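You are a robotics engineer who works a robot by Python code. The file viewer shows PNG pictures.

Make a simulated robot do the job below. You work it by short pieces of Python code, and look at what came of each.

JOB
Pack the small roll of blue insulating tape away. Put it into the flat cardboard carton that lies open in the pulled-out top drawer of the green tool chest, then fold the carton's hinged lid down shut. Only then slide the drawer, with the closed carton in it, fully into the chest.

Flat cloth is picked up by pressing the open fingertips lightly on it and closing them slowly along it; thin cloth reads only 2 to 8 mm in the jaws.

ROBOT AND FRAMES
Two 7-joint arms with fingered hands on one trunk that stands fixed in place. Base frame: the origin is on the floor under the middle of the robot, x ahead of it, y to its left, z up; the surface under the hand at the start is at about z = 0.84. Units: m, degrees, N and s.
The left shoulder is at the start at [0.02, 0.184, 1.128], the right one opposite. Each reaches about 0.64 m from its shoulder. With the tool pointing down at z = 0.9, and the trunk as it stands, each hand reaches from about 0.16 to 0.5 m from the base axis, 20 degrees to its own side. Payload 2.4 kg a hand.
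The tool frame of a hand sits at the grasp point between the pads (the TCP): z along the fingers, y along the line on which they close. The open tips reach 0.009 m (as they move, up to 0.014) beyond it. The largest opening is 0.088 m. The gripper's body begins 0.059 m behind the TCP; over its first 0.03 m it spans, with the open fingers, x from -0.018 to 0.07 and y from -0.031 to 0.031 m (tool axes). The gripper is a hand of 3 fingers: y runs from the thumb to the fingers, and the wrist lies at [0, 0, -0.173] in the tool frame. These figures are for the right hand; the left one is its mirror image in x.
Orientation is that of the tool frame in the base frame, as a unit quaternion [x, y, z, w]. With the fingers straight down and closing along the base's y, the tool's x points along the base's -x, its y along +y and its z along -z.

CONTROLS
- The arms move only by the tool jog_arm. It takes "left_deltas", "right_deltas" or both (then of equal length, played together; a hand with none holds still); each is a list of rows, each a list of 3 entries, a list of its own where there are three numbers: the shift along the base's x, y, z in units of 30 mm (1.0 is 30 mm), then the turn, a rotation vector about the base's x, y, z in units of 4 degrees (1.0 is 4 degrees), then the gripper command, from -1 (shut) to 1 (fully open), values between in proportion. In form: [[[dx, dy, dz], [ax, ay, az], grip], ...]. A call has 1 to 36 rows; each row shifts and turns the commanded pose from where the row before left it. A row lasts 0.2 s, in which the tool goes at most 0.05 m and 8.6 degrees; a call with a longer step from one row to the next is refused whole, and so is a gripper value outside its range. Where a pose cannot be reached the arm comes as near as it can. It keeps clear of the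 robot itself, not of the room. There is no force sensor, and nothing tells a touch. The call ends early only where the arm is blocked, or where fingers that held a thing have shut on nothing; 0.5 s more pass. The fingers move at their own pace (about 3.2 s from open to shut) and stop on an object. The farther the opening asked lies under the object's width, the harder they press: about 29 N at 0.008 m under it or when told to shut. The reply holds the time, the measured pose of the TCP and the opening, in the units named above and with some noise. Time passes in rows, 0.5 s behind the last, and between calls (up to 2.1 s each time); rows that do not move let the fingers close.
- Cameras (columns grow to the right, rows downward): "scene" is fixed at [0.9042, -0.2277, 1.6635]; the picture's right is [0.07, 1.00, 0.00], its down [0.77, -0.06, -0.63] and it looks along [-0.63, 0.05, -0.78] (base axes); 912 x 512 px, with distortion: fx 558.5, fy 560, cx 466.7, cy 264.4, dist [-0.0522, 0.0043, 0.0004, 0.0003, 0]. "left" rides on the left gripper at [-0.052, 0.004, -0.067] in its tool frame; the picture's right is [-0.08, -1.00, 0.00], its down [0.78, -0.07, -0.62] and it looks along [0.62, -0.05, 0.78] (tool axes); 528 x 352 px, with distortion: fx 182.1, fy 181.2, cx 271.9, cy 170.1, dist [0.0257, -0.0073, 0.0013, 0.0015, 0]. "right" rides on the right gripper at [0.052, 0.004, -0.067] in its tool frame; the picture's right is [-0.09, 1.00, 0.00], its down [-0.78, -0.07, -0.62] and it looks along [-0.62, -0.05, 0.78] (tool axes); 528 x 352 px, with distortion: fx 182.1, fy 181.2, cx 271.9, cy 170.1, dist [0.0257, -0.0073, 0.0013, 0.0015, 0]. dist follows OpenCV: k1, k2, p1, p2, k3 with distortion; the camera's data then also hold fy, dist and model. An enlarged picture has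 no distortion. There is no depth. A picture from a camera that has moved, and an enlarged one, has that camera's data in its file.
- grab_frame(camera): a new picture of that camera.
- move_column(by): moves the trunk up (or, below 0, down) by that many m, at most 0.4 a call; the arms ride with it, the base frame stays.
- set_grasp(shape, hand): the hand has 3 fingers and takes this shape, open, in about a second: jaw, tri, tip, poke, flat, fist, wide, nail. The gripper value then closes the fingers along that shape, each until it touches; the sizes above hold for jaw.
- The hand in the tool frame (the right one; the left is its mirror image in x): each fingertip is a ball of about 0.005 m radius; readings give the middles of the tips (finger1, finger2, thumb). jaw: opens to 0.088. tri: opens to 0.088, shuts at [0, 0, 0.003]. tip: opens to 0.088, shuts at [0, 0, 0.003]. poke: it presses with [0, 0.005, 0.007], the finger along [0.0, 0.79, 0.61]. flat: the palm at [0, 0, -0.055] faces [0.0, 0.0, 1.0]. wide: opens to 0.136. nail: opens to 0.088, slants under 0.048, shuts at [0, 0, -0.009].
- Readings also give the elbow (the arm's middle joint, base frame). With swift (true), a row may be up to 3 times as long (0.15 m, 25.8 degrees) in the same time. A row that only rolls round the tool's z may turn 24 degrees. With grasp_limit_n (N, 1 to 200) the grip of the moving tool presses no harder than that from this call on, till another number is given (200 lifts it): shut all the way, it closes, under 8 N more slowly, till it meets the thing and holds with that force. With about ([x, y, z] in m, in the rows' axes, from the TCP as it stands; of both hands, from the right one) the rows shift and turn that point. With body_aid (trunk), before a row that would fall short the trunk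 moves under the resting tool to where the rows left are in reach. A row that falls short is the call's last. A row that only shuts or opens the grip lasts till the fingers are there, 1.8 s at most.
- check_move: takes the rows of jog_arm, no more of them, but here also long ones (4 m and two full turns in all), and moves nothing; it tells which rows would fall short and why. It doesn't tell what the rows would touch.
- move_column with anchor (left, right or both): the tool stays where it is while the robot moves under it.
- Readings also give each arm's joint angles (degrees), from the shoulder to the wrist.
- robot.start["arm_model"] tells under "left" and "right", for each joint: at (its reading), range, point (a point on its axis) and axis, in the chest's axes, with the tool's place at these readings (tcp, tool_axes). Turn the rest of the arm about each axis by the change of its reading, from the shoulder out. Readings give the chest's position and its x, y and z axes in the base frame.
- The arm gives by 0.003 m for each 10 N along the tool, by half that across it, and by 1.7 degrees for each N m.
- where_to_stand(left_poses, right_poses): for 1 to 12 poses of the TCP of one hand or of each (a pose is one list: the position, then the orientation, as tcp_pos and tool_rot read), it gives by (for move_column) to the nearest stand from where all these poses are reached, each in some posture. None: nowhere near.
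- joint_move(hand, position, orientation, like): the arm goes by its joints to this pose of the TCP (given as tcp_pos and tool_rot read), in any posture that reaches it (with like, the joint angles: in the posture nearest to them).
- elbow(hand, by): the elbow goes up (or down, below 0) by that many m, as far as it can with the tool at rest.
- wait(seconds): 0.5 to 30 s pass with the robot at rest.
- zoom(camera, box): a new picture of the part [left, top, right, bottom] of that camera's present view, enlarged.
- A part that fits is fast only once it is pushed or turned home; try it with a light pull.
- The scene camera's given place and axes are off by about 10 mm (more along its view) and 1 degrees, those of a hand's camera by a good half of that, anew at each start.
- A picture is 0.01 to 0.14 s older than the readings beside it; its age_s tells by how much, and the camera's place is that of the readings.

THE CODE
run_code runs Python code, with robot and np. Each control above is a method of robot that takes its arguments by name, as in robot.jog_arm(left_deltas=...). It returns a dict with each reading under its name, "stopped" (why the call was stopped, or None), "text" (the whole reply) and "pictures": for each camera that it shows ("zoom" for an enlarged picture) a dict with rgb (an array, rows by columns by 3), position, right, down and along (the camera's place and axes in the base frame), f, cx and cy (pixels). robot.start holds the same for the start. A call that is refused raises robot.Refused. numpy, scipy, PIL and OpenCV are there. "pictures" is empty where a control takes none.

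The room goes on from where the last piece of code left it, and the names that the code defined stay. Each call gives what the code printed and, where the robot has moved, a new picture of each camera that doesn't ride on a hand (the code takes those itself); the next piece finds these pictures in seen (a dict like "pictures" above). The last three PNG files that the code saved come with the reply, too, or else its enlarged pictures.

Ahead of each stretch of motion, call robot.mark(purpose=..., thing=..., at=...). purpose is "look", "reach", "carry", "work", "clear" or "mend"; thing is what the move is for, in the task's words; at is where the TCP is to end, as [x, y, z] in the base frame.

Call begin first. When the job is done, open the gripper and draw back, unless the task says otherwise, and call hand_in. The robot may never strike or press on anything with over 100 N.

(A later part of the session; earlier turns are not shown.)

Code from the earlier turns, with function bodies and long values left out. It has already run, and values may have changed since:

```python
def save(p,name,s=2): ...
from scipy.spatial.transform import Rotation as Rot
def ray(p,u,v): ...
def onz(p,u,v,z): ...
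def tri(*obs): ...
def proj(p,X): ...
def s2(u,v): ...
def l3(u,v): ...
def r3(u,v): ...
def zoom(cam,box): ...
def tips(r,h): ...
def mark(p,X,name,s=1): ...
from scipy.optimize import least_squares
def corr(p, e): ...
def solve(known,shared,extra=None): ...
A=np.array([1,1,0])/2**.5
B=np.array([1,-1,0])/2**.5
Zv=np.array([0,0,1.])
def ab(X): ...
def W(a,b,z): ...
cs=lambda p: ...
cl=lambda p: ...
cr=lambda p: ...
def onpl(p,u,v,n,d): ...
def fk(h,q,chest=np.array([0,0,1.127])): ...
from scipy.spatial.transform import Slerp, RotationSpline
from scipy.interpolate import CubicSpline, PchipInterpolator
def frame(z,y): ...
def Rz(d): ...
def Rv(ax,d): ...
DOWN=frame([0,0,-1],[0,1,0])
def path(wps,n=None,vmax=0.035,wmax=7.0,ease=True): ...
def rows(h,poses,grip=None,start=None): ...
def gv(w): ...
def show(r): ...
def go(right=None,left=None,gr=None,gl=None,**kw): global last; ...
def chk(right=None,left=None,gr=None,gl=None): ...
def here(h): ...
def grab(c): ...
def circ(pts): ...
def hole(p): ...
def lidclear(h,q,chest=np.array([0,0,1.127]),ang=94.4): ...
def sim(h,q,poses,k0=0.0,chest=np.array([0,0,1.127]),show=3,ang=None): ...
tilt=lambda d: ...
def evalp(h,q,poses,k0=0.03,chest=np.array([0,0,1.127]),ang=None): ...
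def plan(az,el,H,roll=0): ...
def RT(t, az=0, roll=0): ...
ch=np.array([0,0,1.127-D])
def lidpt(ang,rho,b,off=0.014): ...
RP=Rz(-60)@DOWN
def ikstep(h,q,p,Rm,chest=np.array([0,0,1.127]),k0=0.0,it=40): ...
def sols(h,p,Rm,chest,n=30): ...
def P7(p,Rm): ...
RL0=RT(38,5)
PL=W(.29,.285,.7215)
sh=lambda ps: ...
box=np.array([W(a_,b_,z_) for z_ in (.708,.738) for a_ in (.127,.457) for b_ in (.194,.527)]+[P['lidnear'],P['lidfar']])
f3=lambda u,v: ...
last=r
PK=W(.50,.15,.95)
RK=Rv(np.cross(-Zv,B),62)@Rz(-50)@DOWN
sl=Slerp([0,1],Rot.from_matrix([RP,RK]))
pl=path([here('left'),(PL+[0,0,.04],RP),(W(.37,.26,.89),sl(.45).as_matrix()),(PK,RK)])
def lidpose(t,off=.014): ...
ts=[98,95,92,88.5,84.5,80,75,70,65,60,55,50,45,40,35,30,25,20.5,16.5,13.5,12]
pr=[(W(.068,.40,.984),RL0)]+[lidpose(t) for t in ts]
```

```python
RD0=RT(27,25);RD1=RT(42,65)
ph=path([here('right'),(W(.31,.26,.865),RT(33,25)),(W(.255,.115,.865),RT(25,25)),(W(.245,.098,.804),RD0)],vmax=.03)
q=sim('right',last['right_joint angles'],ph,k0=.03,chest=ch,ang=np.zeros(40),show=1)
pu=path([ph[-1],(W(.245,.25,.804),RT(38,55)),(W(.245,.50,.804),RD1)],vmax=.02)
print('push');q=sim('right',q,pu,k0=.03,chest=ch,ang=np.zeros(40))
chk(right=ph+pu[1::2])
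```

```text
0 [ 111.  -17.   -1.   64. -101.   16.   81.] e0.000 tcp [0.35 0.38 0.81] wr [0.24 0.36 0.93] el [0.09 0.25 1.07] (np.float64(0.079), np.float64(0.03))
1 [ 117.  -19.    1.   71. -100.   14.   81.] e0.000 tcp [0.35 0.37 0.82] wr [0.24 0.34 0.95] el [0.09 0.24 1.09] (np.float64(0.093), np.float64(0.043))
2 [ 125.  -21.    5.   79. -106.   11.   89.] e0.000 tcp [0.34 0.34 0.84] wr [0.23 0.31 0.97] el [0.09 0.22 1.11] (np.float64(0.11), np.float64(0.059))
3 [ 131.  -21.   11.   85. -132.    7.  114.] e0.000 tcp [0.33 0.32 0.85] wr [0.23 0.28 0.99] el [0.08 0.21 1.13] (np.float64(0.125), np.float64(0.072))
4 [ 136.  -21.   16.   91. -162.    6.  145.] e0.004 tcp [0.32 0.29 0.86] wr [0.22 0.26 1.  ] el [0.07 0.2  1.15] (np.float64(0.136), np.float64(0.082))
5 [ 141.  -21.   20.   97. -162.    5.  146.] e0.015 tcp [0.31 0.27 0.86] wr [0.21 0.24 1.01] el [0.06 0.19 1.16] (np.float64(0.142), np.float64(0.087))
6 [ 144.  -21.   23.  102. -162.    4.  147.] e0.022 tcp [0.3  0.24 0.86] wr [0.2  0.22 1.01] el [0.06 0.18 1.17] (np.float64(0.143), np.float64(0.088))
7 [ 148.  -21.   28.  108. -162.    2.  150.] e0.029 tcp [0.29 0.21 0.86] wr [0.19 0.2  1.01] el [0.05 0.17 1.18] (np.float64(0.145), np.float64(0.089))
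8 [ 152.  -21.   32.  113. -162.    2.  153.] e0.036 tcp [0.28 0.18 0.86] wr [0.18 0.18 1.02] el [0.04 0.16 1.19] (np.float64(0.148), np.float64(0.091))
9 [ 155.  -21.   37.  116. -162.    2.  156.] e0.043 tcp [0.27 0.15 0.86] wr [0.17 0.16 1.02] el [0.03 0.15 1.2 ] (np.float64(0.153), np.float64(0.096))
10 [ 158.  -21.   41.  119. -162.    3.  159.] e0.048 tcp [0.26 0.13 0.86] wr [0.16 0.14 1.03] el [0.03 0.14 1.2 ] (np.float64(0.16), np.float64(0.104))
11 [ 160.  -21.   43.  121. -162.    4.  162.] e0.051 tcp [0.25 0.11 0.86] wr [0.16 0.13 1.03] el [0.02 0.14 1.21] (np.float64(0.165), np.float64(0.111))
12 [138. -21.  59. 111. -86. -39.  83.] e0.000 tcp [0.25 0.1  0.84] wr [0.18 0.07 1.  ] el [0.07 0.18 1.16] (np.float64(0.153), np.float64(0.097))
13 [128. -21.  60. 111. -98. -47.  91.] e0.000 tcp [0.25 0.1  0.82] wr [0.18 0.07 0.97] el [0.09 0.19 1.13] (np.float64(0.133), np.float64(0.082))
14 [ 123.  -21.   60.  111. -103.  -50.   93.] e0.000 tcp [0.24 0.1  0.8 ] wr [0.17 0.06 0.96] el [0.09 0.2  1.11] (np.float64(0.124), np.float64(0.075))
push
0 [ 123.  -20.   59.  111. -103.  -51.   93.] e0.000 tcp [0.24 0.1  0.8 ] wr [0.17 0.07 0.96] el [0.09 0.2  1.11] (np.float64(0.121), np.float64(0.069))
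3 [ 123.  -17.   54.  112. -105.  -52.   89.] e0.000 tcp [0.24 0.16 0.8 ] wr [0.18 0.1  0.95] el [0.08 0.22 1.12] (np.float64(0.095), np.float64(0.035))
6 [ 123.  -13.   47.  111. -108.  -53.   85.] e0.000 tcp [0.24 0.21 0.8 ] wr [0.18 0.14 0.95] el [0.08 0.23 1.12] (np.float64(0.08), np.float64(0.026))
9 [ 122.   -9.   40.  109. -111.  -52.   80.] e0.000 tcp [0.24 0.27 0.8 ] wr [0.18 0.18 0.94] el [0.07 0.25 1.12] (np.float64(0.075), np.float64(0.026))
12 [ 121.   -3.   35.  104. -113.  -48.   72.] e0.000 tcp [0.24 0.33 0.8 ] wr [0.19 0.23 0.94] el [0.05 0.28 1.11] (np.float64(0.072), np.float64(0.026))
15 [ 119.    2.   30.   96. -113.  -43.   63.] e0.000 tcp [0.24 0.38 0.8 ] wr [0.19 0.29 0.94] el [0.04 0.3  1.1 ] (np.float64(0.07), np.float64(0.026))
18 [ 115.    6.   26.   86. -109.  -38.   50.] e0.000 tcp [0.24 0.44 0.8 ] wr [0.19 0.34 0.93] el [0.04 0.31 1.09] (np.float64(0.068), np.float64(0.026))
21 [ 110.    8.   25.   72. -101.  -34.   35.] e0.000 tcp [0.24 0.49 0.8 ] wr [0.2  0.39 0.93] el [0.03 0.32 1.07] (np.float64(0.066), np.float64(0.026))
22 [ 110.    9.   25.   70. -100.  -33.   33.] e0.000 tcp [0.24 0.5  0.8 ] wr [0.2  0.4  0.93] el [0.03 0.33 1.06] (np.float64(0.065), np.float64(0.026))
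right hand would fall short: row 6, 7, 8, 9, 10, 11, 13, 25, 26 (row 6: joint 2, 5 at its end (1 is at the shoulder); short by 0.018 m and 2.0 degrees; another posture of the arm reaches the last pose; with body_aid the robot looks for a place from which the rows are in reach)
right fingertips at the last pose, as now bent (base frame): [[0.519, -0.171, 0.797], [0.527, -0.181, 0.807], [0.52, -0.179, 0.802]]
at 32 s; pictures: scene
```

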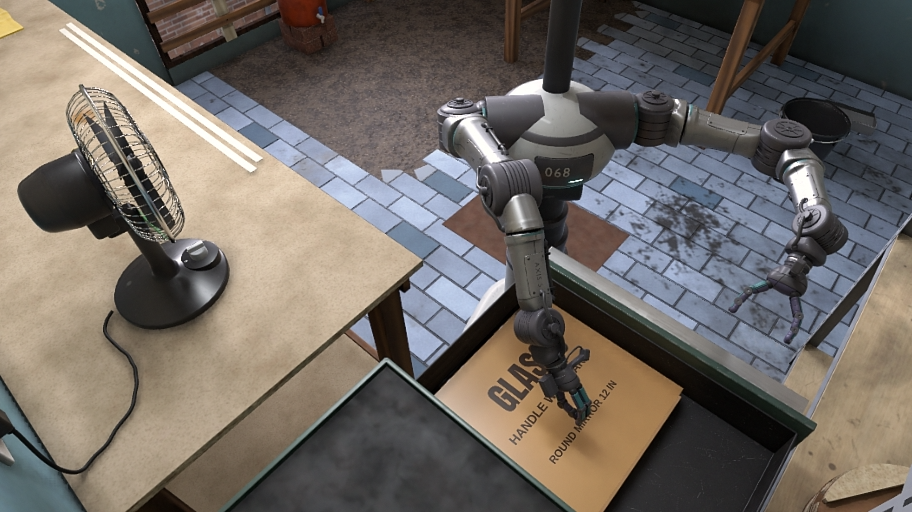

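```python
q0,_=ikstep('right',last['right_joint angles'],*here('right'),ch)
aD=.235
RD0=RT(28,15);RD1=RT(42,60)
def ikfix(p,Rm,j2,seed):
    def f(x):
        q=np.r_[x[0],j2,x[1:]];p0,R0,_=fk('right',q,ch)
        return np.r_[p-p0,.2*Rot.from_matrix(Rm@R0.T).as_rotvec()]
    x=least_squares(f,np.delete(np.array(seed,float),1)).x
    return np.r_[x[0],j2,x[1:]]
q1=ikfix(W(aD+.005,.115,.855),RT(30,10),-17,[135,-18,52,115,-105,-35,98])
q2=ikfix(W(aD,.098,.804),RD0,-17,q1)
print(q0.round(0),q1.round(0),q2.round(0))
w=np.ones(14);w[0]=w[-1]=.35;w[1]=w[-2]=.75;s=np.cumsum(w)/w.sum()
qs=PchipInterpolator([0,.8,1],np.array([q0,q1,q2]))(s)
ph=[fk('right',q,ch)[:2] for q in qs];ph[-1]=(W(aD,.098,.804),RD0)
for (p,_),q in zip(ph,qs): print(ab(p).round(3),q.round(0))
q=sim('right',last['right_joint angles'],ph,k0=.03,chest=ch,ang=np.zeros(40),show=2)
pu=path([ph[-1],(W(aD,.25,.804),RT(38,50)),(W(aD,.50,.804),RD1)],vmax=.02)
chk(right=ph+pu[1::2]+[pu[-1]])
```

```text
[ 108.  -16.   -2.   60. -102.   17.   82.] [ 145.  -17.   54.  120. -102.  -26.  100.] [ 122.  -17.   59.  117. -112.  -48.  100.]
[0.357 0.377 0.815] [ 112.  -16.    1.   64. -102.   17.   83.]
[0.357 0.341 0.837] [ 119.  -16.    7.   73. -102.   16.   85.]
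[0.35  0.291 0.855] [ 127.  -16.   15.   83. -102.   14.   88.]
[0.336 0.244 0.862] [ 134.  -16.   23.   92. -102.   10.   90.]
[0.317 0.202 0.863] [ 138.  -17.   29.  100. -102.    6.   92.]
[0.296 0.169 0.859] [ 141.  -17.   35.  106. -102.    1.   94.]
[0.275 0.145 0.855] [ 144.  -17.   40.  112. -102.   -4.   96.]
[0.257 0.128 0.851] [ 145.  -17.   45.  116. -102.  -10.   97.]
[0.245 0.119 0.849] [ 145.  -17.   49.  119. -102.  -16.   99.]
[0.24  0.115 0.851] [ 145.  -17.   53.  120. -102.  -22.   99.]
[0.24  0.115 0.855] [ 145.  -17.   55.  120. -102.  -29.  100.]
[0.238 0.109 0.836] [ 136.  -17.   58.  119. -106.  -37.  100.]
[0.235 0.101 0.814] [ 127.  -17.   59.  118. -110.  -45.  100.]
[0.235 0.098 0.804] [ 122.  -17.   59.  117. -112.  -48.  100.]
0 [ 112.  -16.    0.   64. -101.   18.   82.] e0.000 tcp [0.36 0.38 0.81] wr [0.24 0.35 0.94] el [0.09 0.25 1.07] (np.float64(0.085), np.float64(0.037))
2 [128. -20.  11.  83. -95.  18.  85.] e0.000 tcp [0.35 0.29 0.85] wr [0.23 0.29 0.98] el [0.08 0.22 1.13] (np.float64(0.126), np.float64(0.077))
4 [141. -21.  25. 100. -93.  12.  88.] e0.000 tcp [0.32 0.2  0.86] wr [0.21 0.22 1.  ] el [0.06 0.19 1.16] (np.float64(0.137), np.float64(0.085))
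6 [147. -21.  38. 112. -73.   2.  71.] e0.000 tcp [0.27 0.14 0.85] wr [0.19 0.16 1.  ] el [0.05 0.17 1.18] (np.float64(0.138), np.float64(0.086))
8 [ 150.  -21.   47.  119. -105.   -9.  105.] e0.000 tcp [0.25 0.12 0.85] wr [0.16 0.12 1.  ] el [0.04 0.16 1.19] (np.float64(0.145), np.float64(0.093))
10 [ 151.  -21.   53.  120. -101.  -21.  103.] e0.000 tcp [0.24 0.11 0.85] wr [0.15 0.1  1.  ] el [0.04 0.15 1.19] (np.float64(0.153), np.float64(0.1))
12 [ 133.  -21.   56.  118. -109.  -37.  104.] e0.000 tcp [0.24 0.1  0.81] wr [0.16 0.08 0.97] el [0.08 0.19 1.14] (np.float64(0.127), np.float64(0.078))
13 [ 129.  -21.   56.  117. -111.  -41.  105.] e0.000 tcp [0.23 0.1  0.8 ] wr [0.16 0.08 0.96] el [0.08 0.19 1.13] (np.float64(0.121), np.float64(0.075))
every row is in reach
right fingertips at the last pose, as now bent (base frame): [[0.517, -0.182, 0.798], [0.525, -0.193, 0.807], [0.518, -0.19, 0.802]]
at 32 s; pictures: scene
```

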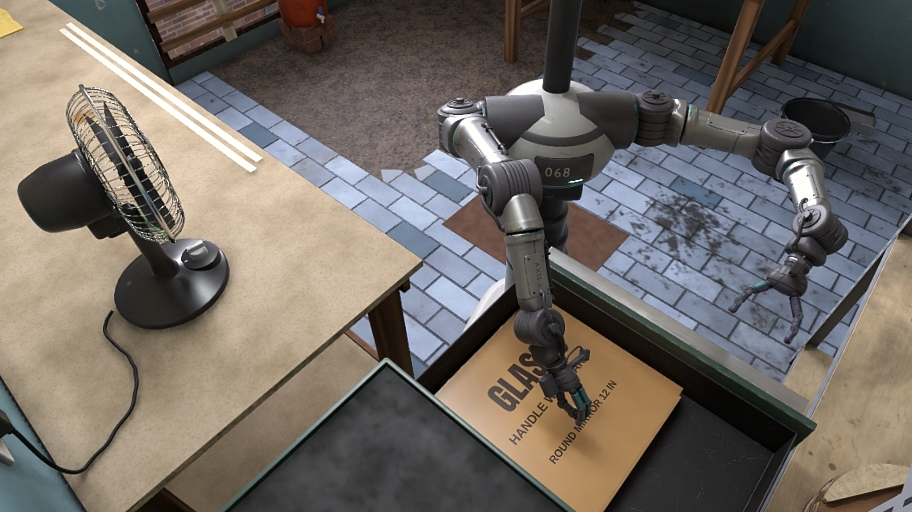

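```python
ss=np.linspace(0,1,400)
Q=CubicSpline([0,.45,.72,1],np.array([q0,[141,-17,34,105,-102,2,94],ikfix(W(aD+.012,.118,.853),RT(36,0),-17,q1),q2]),bc_type='natural')(ss)
F=[fk('right',q,ch)[:2] for q in Q]
d=np.r_[0,np.cumsum([max(np.linalg.norm(F[i+1][0]-F[i][0])/.032,np.abs(Q[i+1]-Q[i]).max()/6.5) for i in range(399)])]
N=int(d[-1])+3;w=np.ones(N);w[0]=w[-1]=.35;w[1]=w[-2]=.75
ph=[F[min(399,np.searchsorted(d,x))] for x in np.cumsum(w)/w.sum()*d[-1]];ph[-1]=(W(aD,.098,.804),RD0)
print([ab(p).round(3).tolist() for p,_ in ph])
assert all(ab(p)[2]>.843 for p,_ in ph if .112<ab(p)[1]<.24)
if chk(right=ph+pu[1::2]+[pu[-1]]):
    robot.mark(purpose='reach',thing='top drawer',at=ph[-1][0].tolist())
    r=go(right=ph,grasp_limit_n=200)
    R9=grab('right');mark(cr(R9),[W(aD,.127,.815),W(aD,.127,.791),W(.109,.127,.815)],'r1.png',3)
    L9=grab('left');save(L9,'l1.png',2)
```

```text
[[0.357, 0.382, 0.808], [0.36, 0.362, 0.819], [0.362, 0.334, 0.832], [0.361, 0.305, 0.843], [0.356, 0.276, 0.852], [0.347, 0.246, 0.859], [0.334, 0.219, 0.862], [0.317, 0.193, 0.862], [0.3, 0.174, 0.86], [0.286, 0.163, 0.858], [0.275, 0.155, 0.857], [0.265, 0.147, 0.855], [0.257, 0.14, 0.855], [0.251, 0.132, 0.854], [0.247, 0.12, 0.853], [0.248, 0.109, 0.85], [0.249, 0.103, 0.843], [0.249, 0.101, 0.834], [0.247, 0.1, 0.825], [0.242, 0.099, 0.815], [0.237, 0.098, 0.807], [0.235, 0.098, 0.804]]
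every row is in reach
right fingertips at the last pose, as now bent (base frame): [[0.517, -0.182, 0.798], [0.525, -0.193, 0.807], [0.518, -0.19, 0.802]]
stopped None clock 36.4 chest [0.0, 0.0002, 1.0057]
left [0.4613 0.2476 0.9517] ab [0.5013 0.1511 0.9517] err [0.0017 0.0001 0.0017] rot err 0.3 w 0.0759 q [94.8, 67.4, 89.8, 84.7, 129.0, 41.9, -138.7] elbow ab [ 0.377 -0.185  1.017] tips [[-0.0079, 0.0425, 0.004], [0.0076, 0.0431, 0.0037], [-0.0001, -0.0451, 0.0031]]
right [0.2348 0.0966 0.8055] ab [0.2343 0.0977 0.8055] err [-0.0007 -0.0003  0.0015] rot err 0.3 w 0.0 q [124.3, -18.0, 59.0, 117.1, -110.9, -47.0, 101.2] elbow ab [0.086 0.211 1.119] tips [[0.0076, -0.0001, 0.0032], [-0.0083, 0.0003, 0.0022], [0.0004, -0.0037, 0.0017]]
at 36 s; pictures: scene, r1.png, l1.png
```

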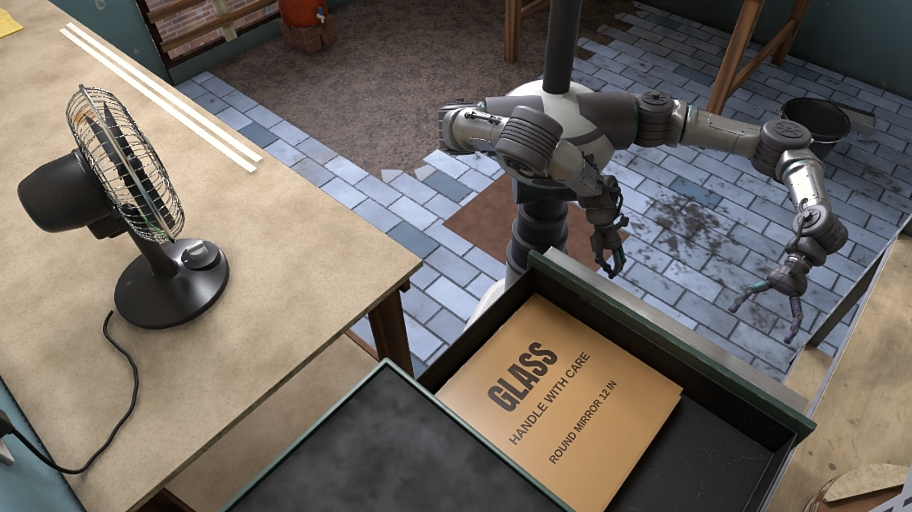

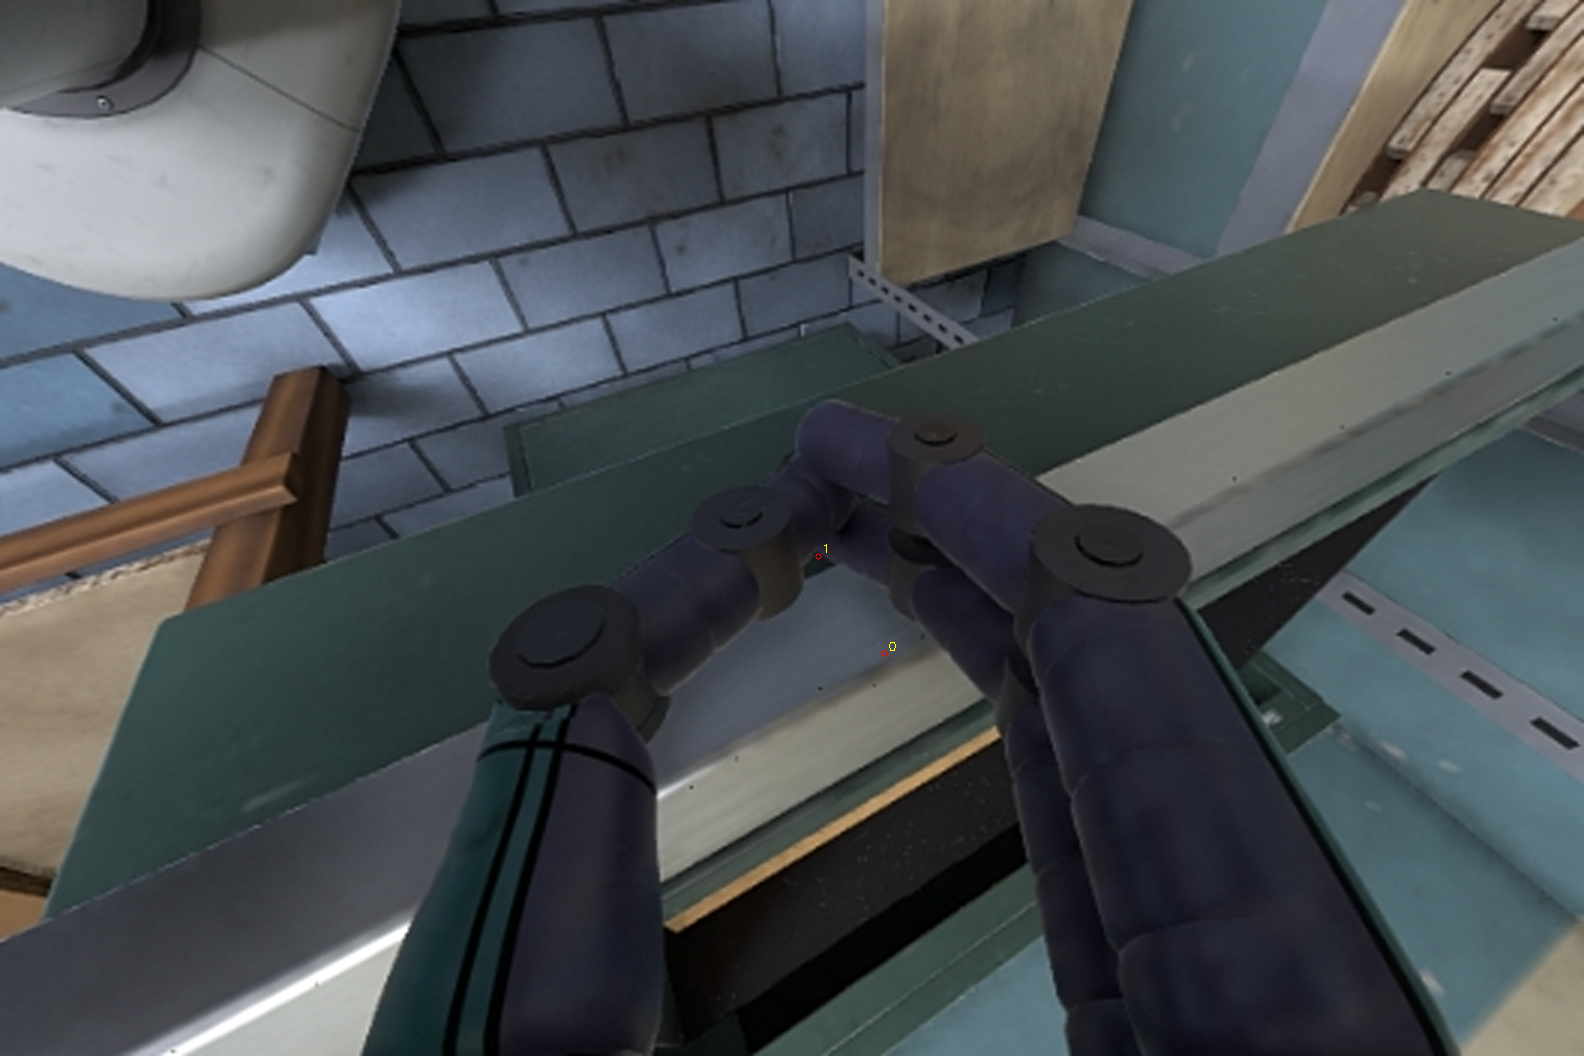

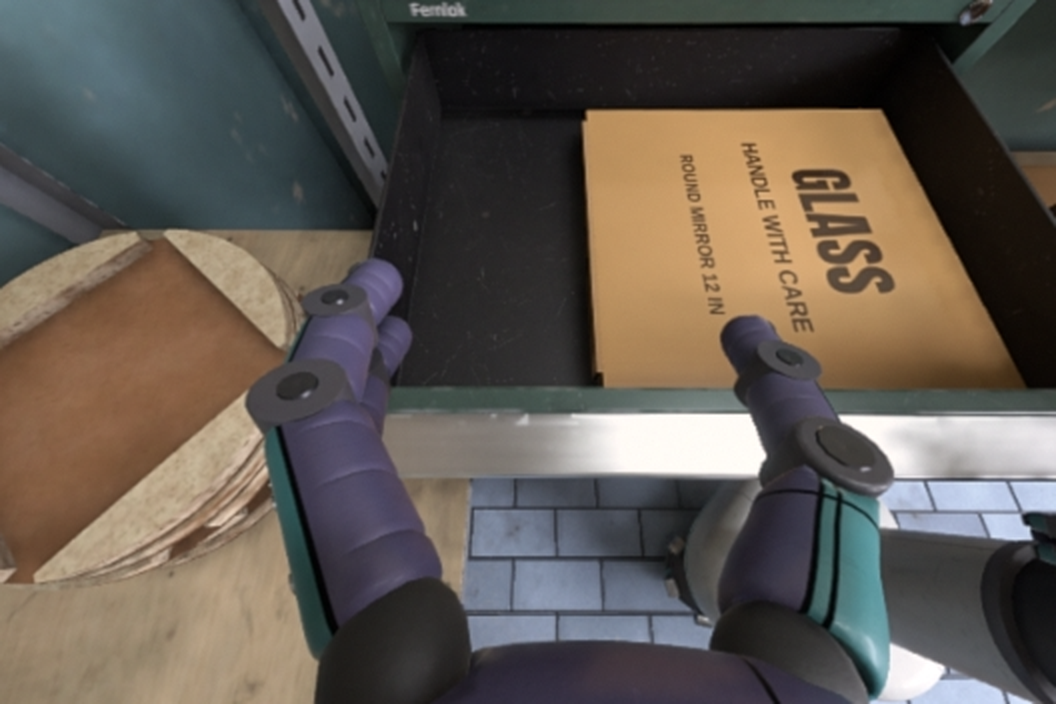

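```python
slD=Slerp([.098,.25,.46,.6],Rot.from_matrix([RD0,RT(38,50),RD1,RD1]))
def dpose(b): return (W(aD,b,np.interp(b,[.098,.25,.46],[.804,.803,.802])),slD(b).as_matrix())
steps=[.007,.007,.006,.008,.012,.016]+[.02]*13+[.016,.012,.008,.004]
bs=.098+np.cumsum(steps);print(bs[-1])
pu=[dpose(b) for b in bs]
if chk(right=pu+[dpose(.5)]):
    robot.mark(purpose='work',thing='top drawer',at=dpose(.488)[0].tolist())
    r=go(right=pu)
    R10=grab('right');save(R10,'r1.png',3)
    L10=grab('left');save(L10,'l1.png',3)
    ZD=zoom('scene',[360,310,640,512]);save(ZD,'a.png',1.5)
```

```text
0.45400000000000007
every row is in reach
right fingertips at the last pose, as now bent (base frame): [[0.517, -0.182, 0.796], [0.525, -0.192, 0.805], [0.518, -0.19, 0.8]]
stopped None clock 41.4 chest [0.0001, 0.0002, 1.0087]
left [0.4613 0.2479 0.9518] ab [0.5015 0.1509 0.9518] err [0.0017 0.0004 0.0018] rot err 0.3 w 0.0759 q [94.6, 67.4, 89.8, 84.7, 129.1, 41.7, -138.9] elbow ab [ 0.374 -0.185  1.016] tips [[-0.0079, 0.0425, 0.004], [0.0076, 0.0431, 0.0037], [-0.0001, -0.0451, 0.0031]]
right [ 0.4851 -0.1537  0.8016] ab [0.2343 0.4517 0.8016] err [-0.0021  0.0012 -0.0004] rot err 0.3 w 0.0 q [118.0, 3.6, 18.3, 88.2, -114.1, -29.6, 60.1] elbow ab [0.038 0.309 1.099] tips [[0.0076, -0.0001, 0.0032], [-0.0079, 0.0007, 0.0023], [0.0, -0.0027, 0.0016]]
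at 41 s; pictures: scene, r1.png, l1.png, a.png
```

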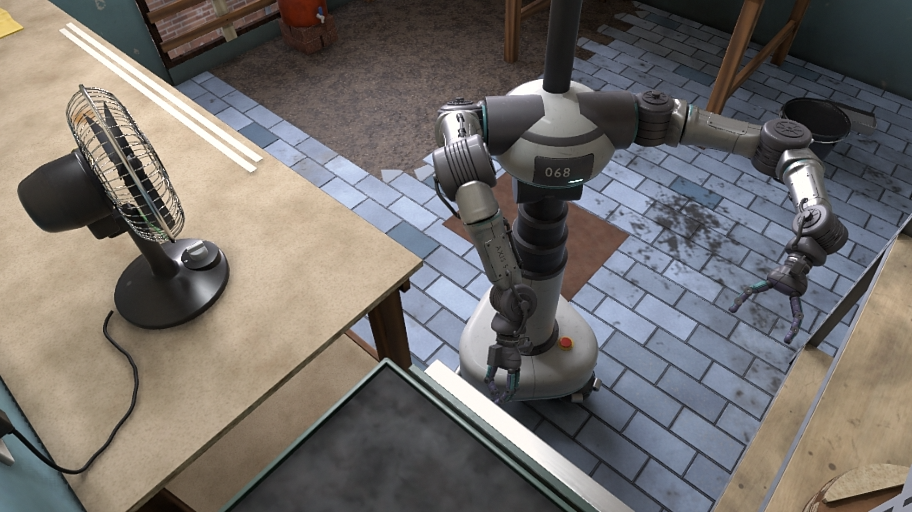

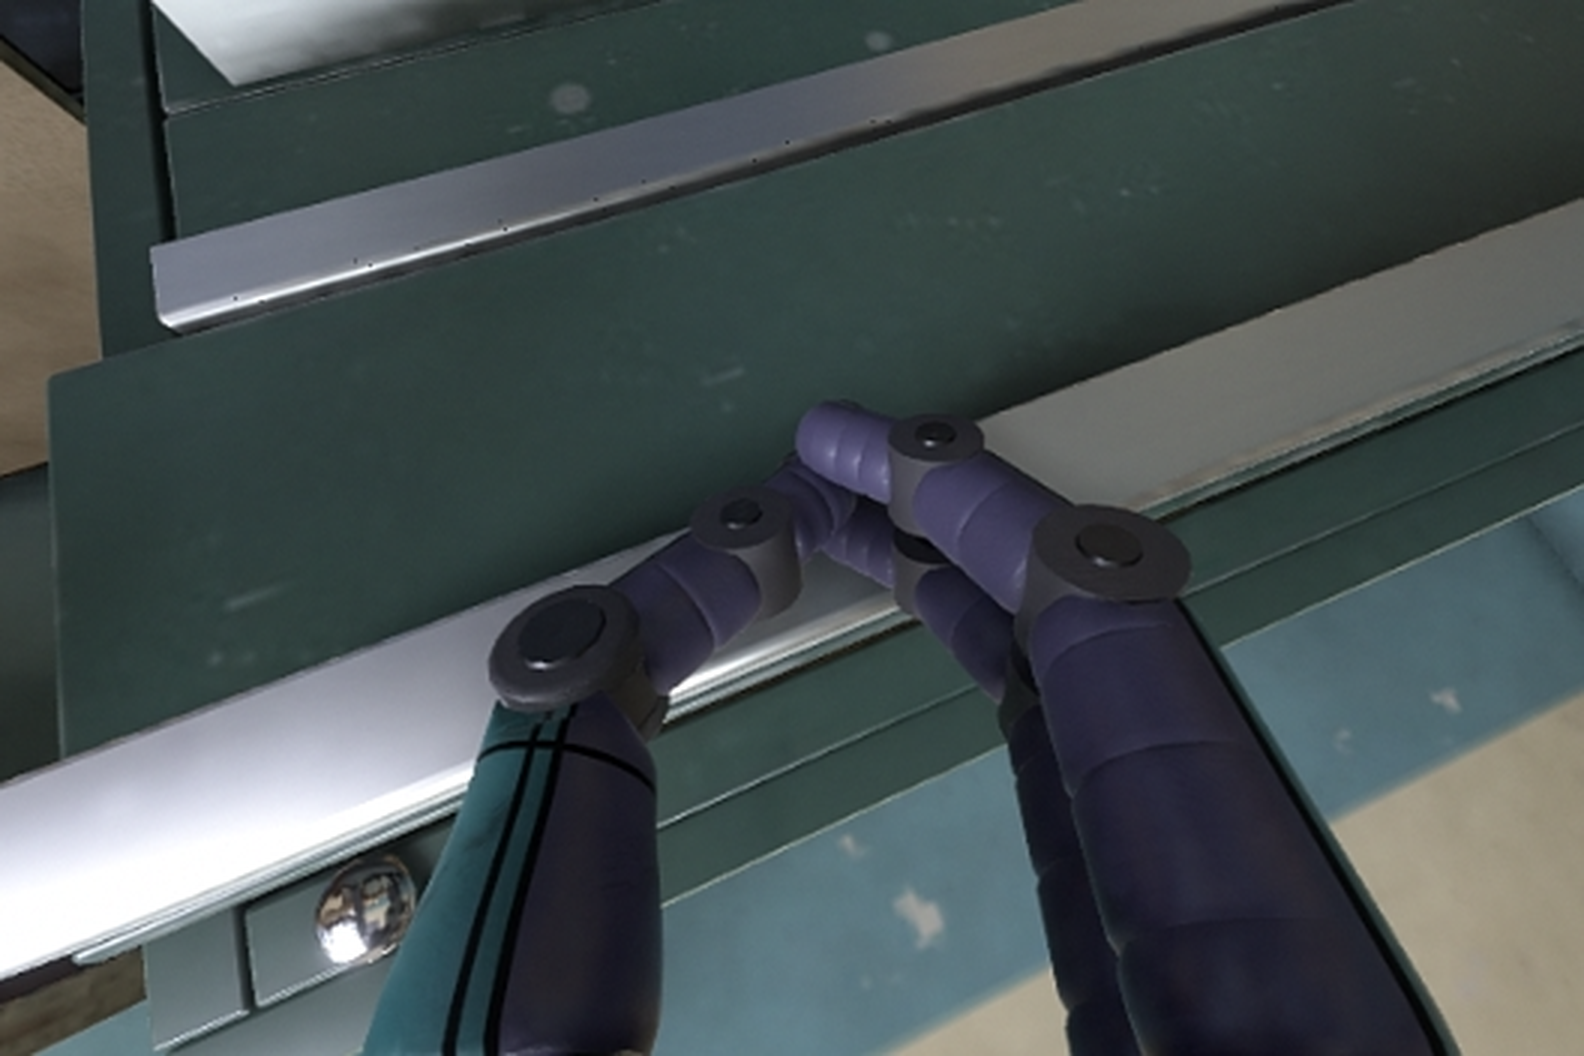

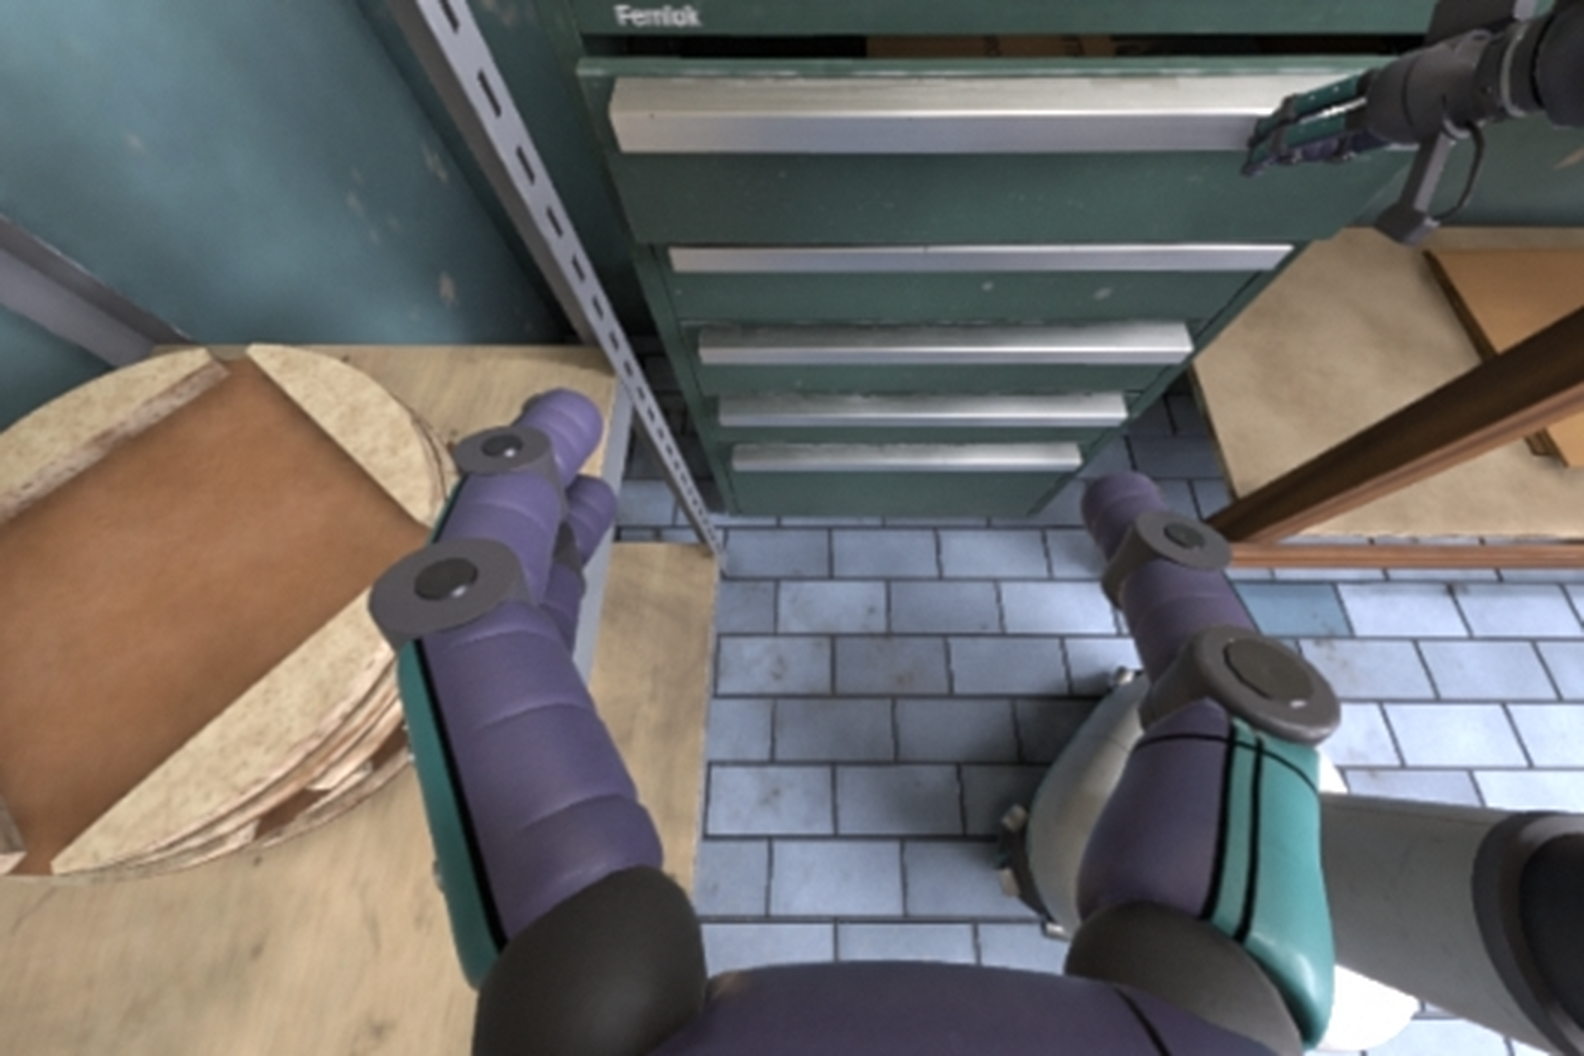

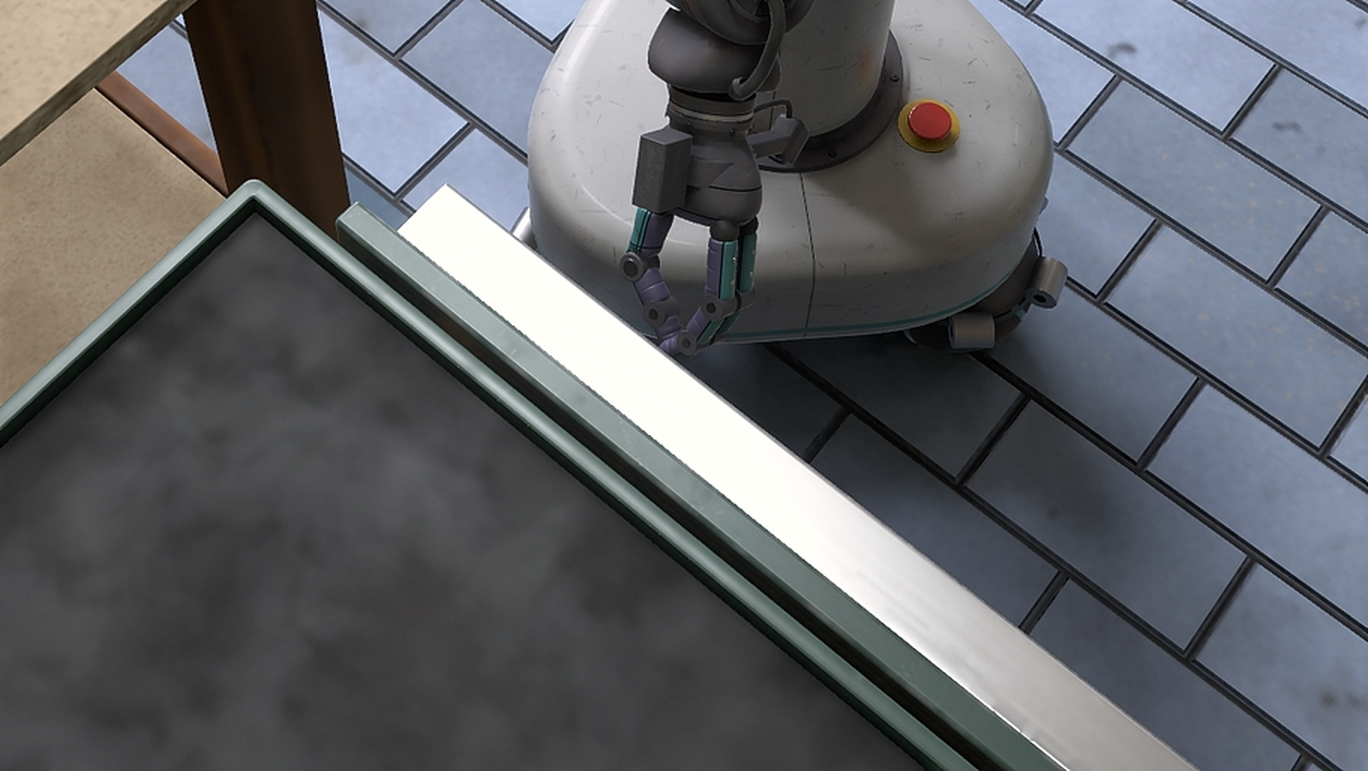

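```python
c=cr(R10);l=cl(L10);zd=cs(ZD)
print('corner',ab(tri((c,*f3(50,378)),(l,*f3(1338,240)))[0]))
for a_ in (.083,.086):
    print(a_,[ab(onpl(c,*f3(*uv),A,a_)).round(4)[1:] for uv in [(50,378),(60,755),(167,120),(176,235),(245,910),(258,1005)]])
print('scene: handle',ab(onz(zd,447/1.5,184/1.5,.816)),'front',ab(onz(zd,356/1.5,202/1.5,.819)),'chest',ab(onz(zd,256/1.5,179/1.5,.857)))
print('handle 2 lower corner',ab(tri((c,*f3(150,247)),(l,*f3(1275,270)))[0]),ab(onpl(c,*f3(150,247),A,.109)))
```

```text
corner [0.0803 0.5018 0.6952]
0.083 [array([0.5007, 0.6969]), array([0.4999, 0.7843]), array([0.5357, 0.567 ]), array([0.5342, 0.621 ]), array([0.532 , 0.8245]), array([0.5326, 0.8444])]
0.086 [array([0.4981, 0.6997]), array([0.4973, 0.7852]), array([0.5323, 0.5726]), array([0.5308, 0.6254]), array([0.5287, 0.8245]), array([0.5292, 0.8439])]
scene: handle [0.1088 0.4668 0.816 ] front [0.0849 0.5018 0.819 ] chest [0.0611 0.5355 0.857 ]
handle 2 lower corner [0.1026 0.505  0.661 ] [0.109  0.4983 0.6697]
at 41 s; pictures: none, as the robot has not moved
```

```python
bs=.454+np.cumsum([.005,.008,.008,.006,.004,.003,.002,.001])
pu=[dpose(b) for b in bs]
robot.mark(purpose='work',thing='top drawer',at=pu[-1][0].tolist())
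r=go(right=pu)
R11=grab('right');save(R11,'r1.png',3)
ZL11=zoom('left',[165,0,285,120]);save(ZL11,'l1.png',2)
ZD2=zoom('scene',[360,310,640,512]);save(ZD2,'a.png',1.5)
```

```text
stopped None clock 43.3 chest [-0.0002, 0.0006, 1.0087]
left [0.4609 0.2483 0.9518] ab [0.5015 0.1503 0.9518] err [0.0013 0.0008 0.0018] rot err 0.3 w 0.0759 q [94.6, 67.4, 89.8, 84.7, 129.1, 41.7, -139.0] elbow ab [ 0.374 -0.184  1.018] tips [[-0.0079, 0.0425, 0.004], [0.0076, 0.0431, 0.0037], [-0.0001, -0.0451, 0.0031]]
right [ 0.5113 -0.1782  0.8031] ab [0.2355 0.4876 0.8031] err [-0.0021  0.0028  0.0011] rot err 0.4 w 0.0 q [114.9, 5.2, 15.3, 78.7, -105.2, -23.8, 47.9] elbow ab [0.036 0.318 1.086] tips [[0.0076, -0.0001, 0.0032], [-0.0076, -0.0006, 0.0027], [0.0005, -0.0039, 0.0021]]
at 43 s; pictures: scene, r1.png, l1.png, a.png
```

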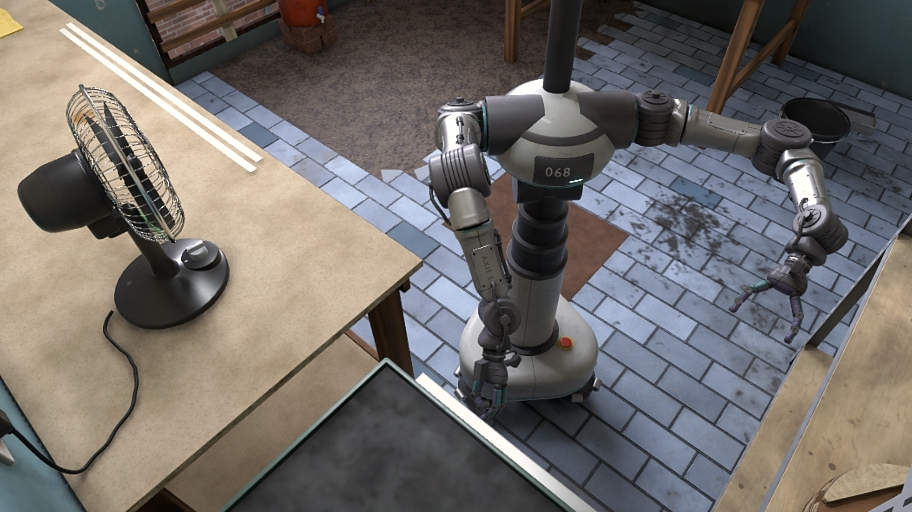

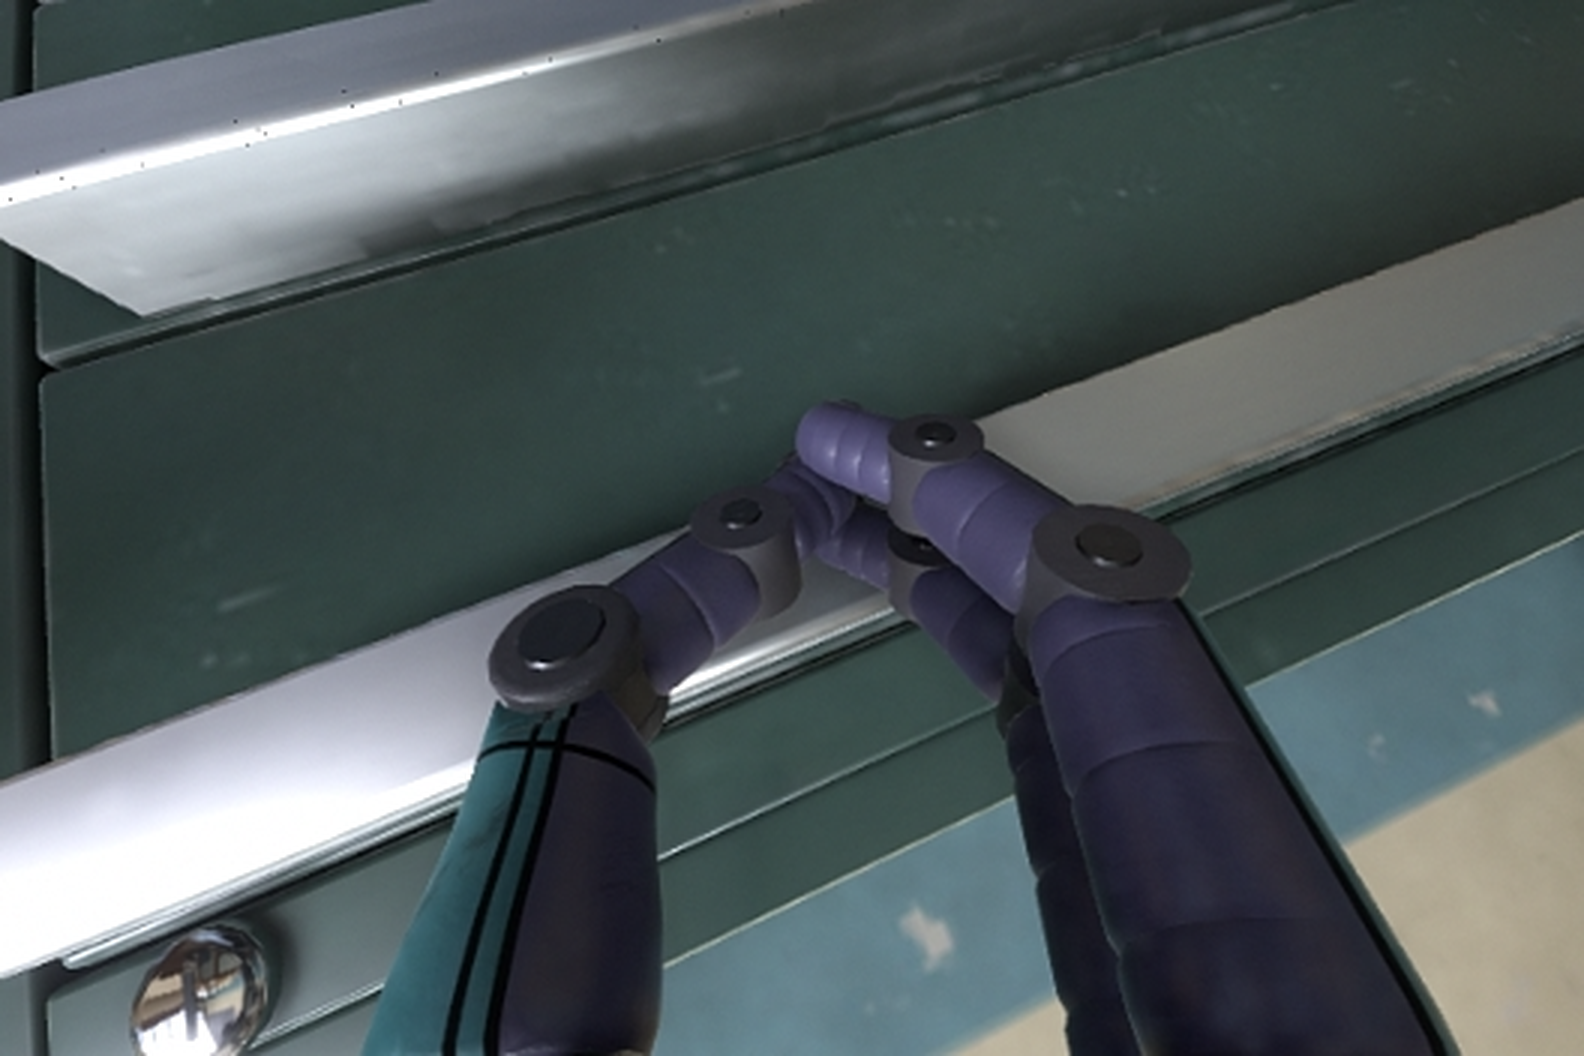

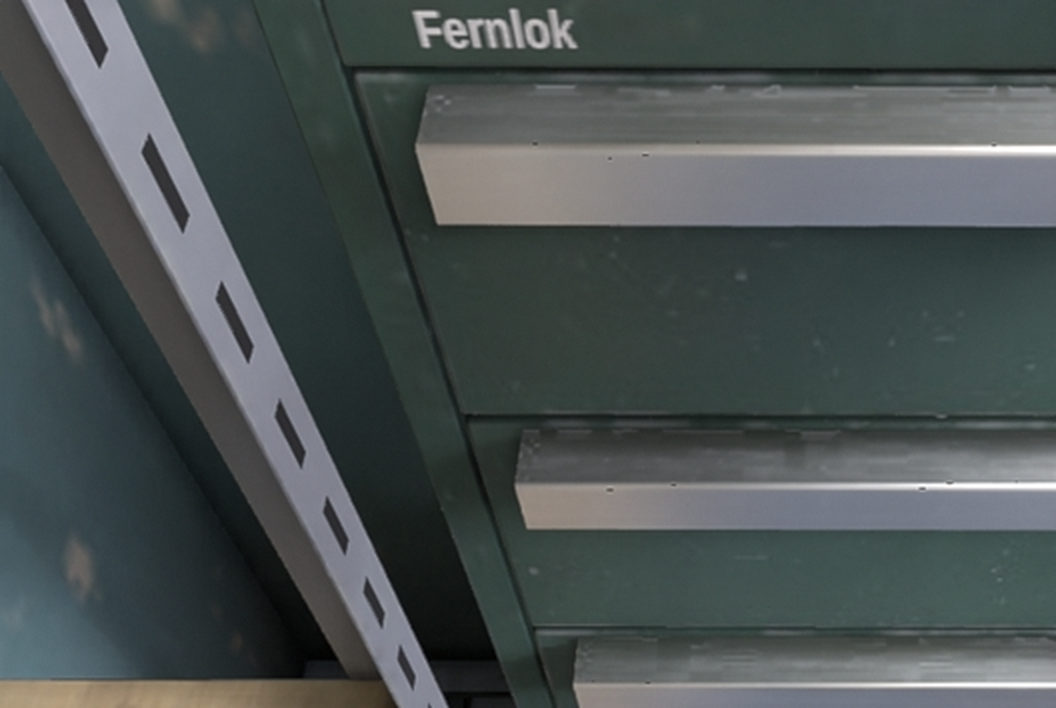

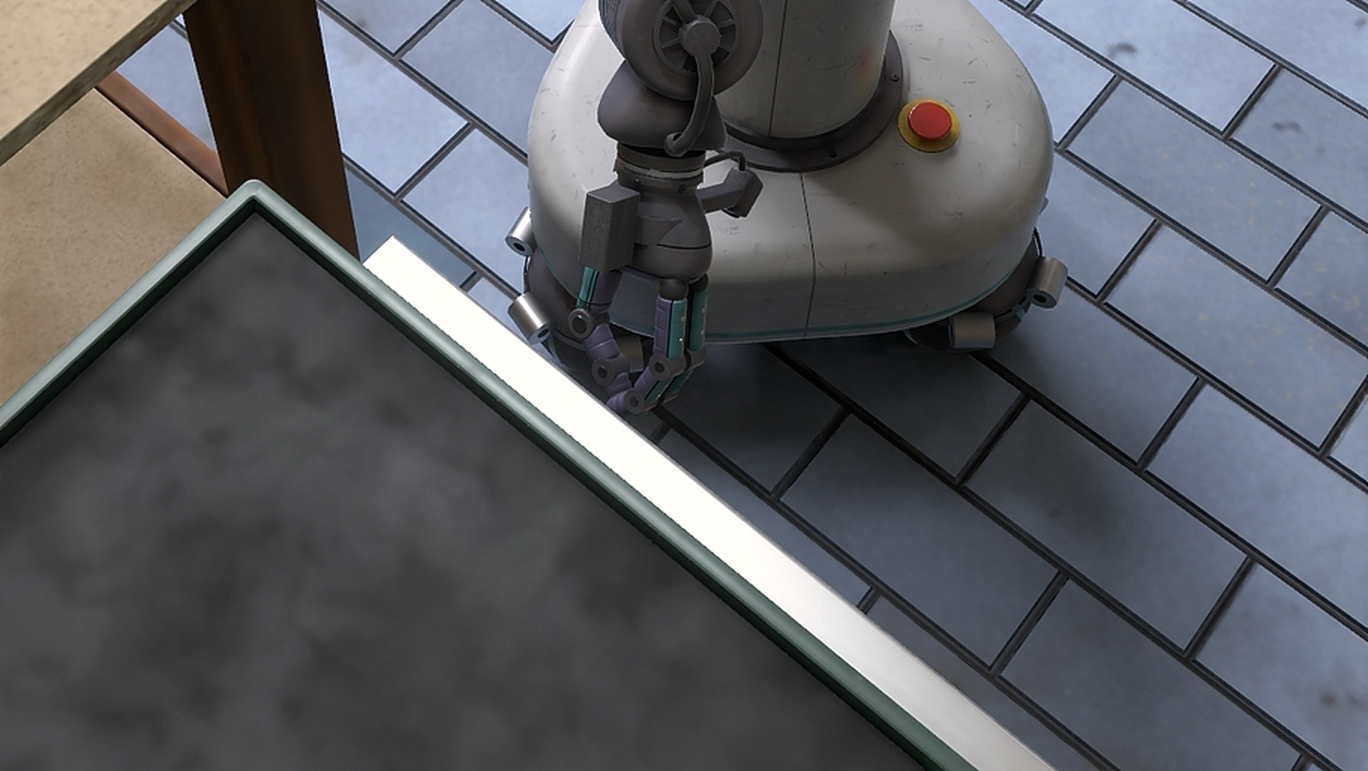

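```python
PE=W(aD,.35,.86)
pr=path([here('right'),(W(aD,.45,.808),RD1),(PE,RD1)],n=13)
if chk(right=pr):
    robot.mark(purpose='clear',thing='top drawer',at=PE.tolist())
    r=go(right=pr,gr=[-1]+[1]*12)
    ZL12=zoom('left',[165,0,285,120]);save(ZL12,'l1.png',2)
    ZD3=zoom('scene',[360,310,640,512]);save(ZD3,'a.png',1.5)
    save(grab('right'),'r1.png',2)
```

```text
every row is in reach
right fingertips at the last pose, as now bent (base frame): [[0.411, -0.076, 0.854], [0.419, -0.086, 0.863], [0.412, -0.084, 0.858]]
stopped None clock 46.2 chest [0.0004, 0.0, 1.0087]
left [0.4614 0.2476 0.9517] ab [0.5013 0.1512 0.9517] err [0.0018 0.0001 0.0017] rot err 0.3 w 0.0759 q [94.6, 67.4, 89.8, 84.7, 129.1, 41.7, -138.9] elbow ab [ 0.374 -0.183  1.015] tips [[-0.0079, 0.0425, 0.004], [0.0076, 0.0431, 0.0037], [-0.0001, -0.0451, 0.0031]]
right [ 0.4137 -0.0815  0.8614] ab [0.2349 0.3502 0.8614] err [ 0.     -0.0002  0.0014] rot err 0.3 w 0.0882 q [135.4, -4.5, 29.0, 108.5, -104.5, -39.9, 67.5] elbow ab [0.038 0.252 1.161] tips [[0.0086, 0.0493, 0.0043], [-0.0081, 0.0495, 0.0032], [0.0, -0.0487, 0.0032]]
at 46 s; pictures: scene, l1.png, a.png, r1.png
```

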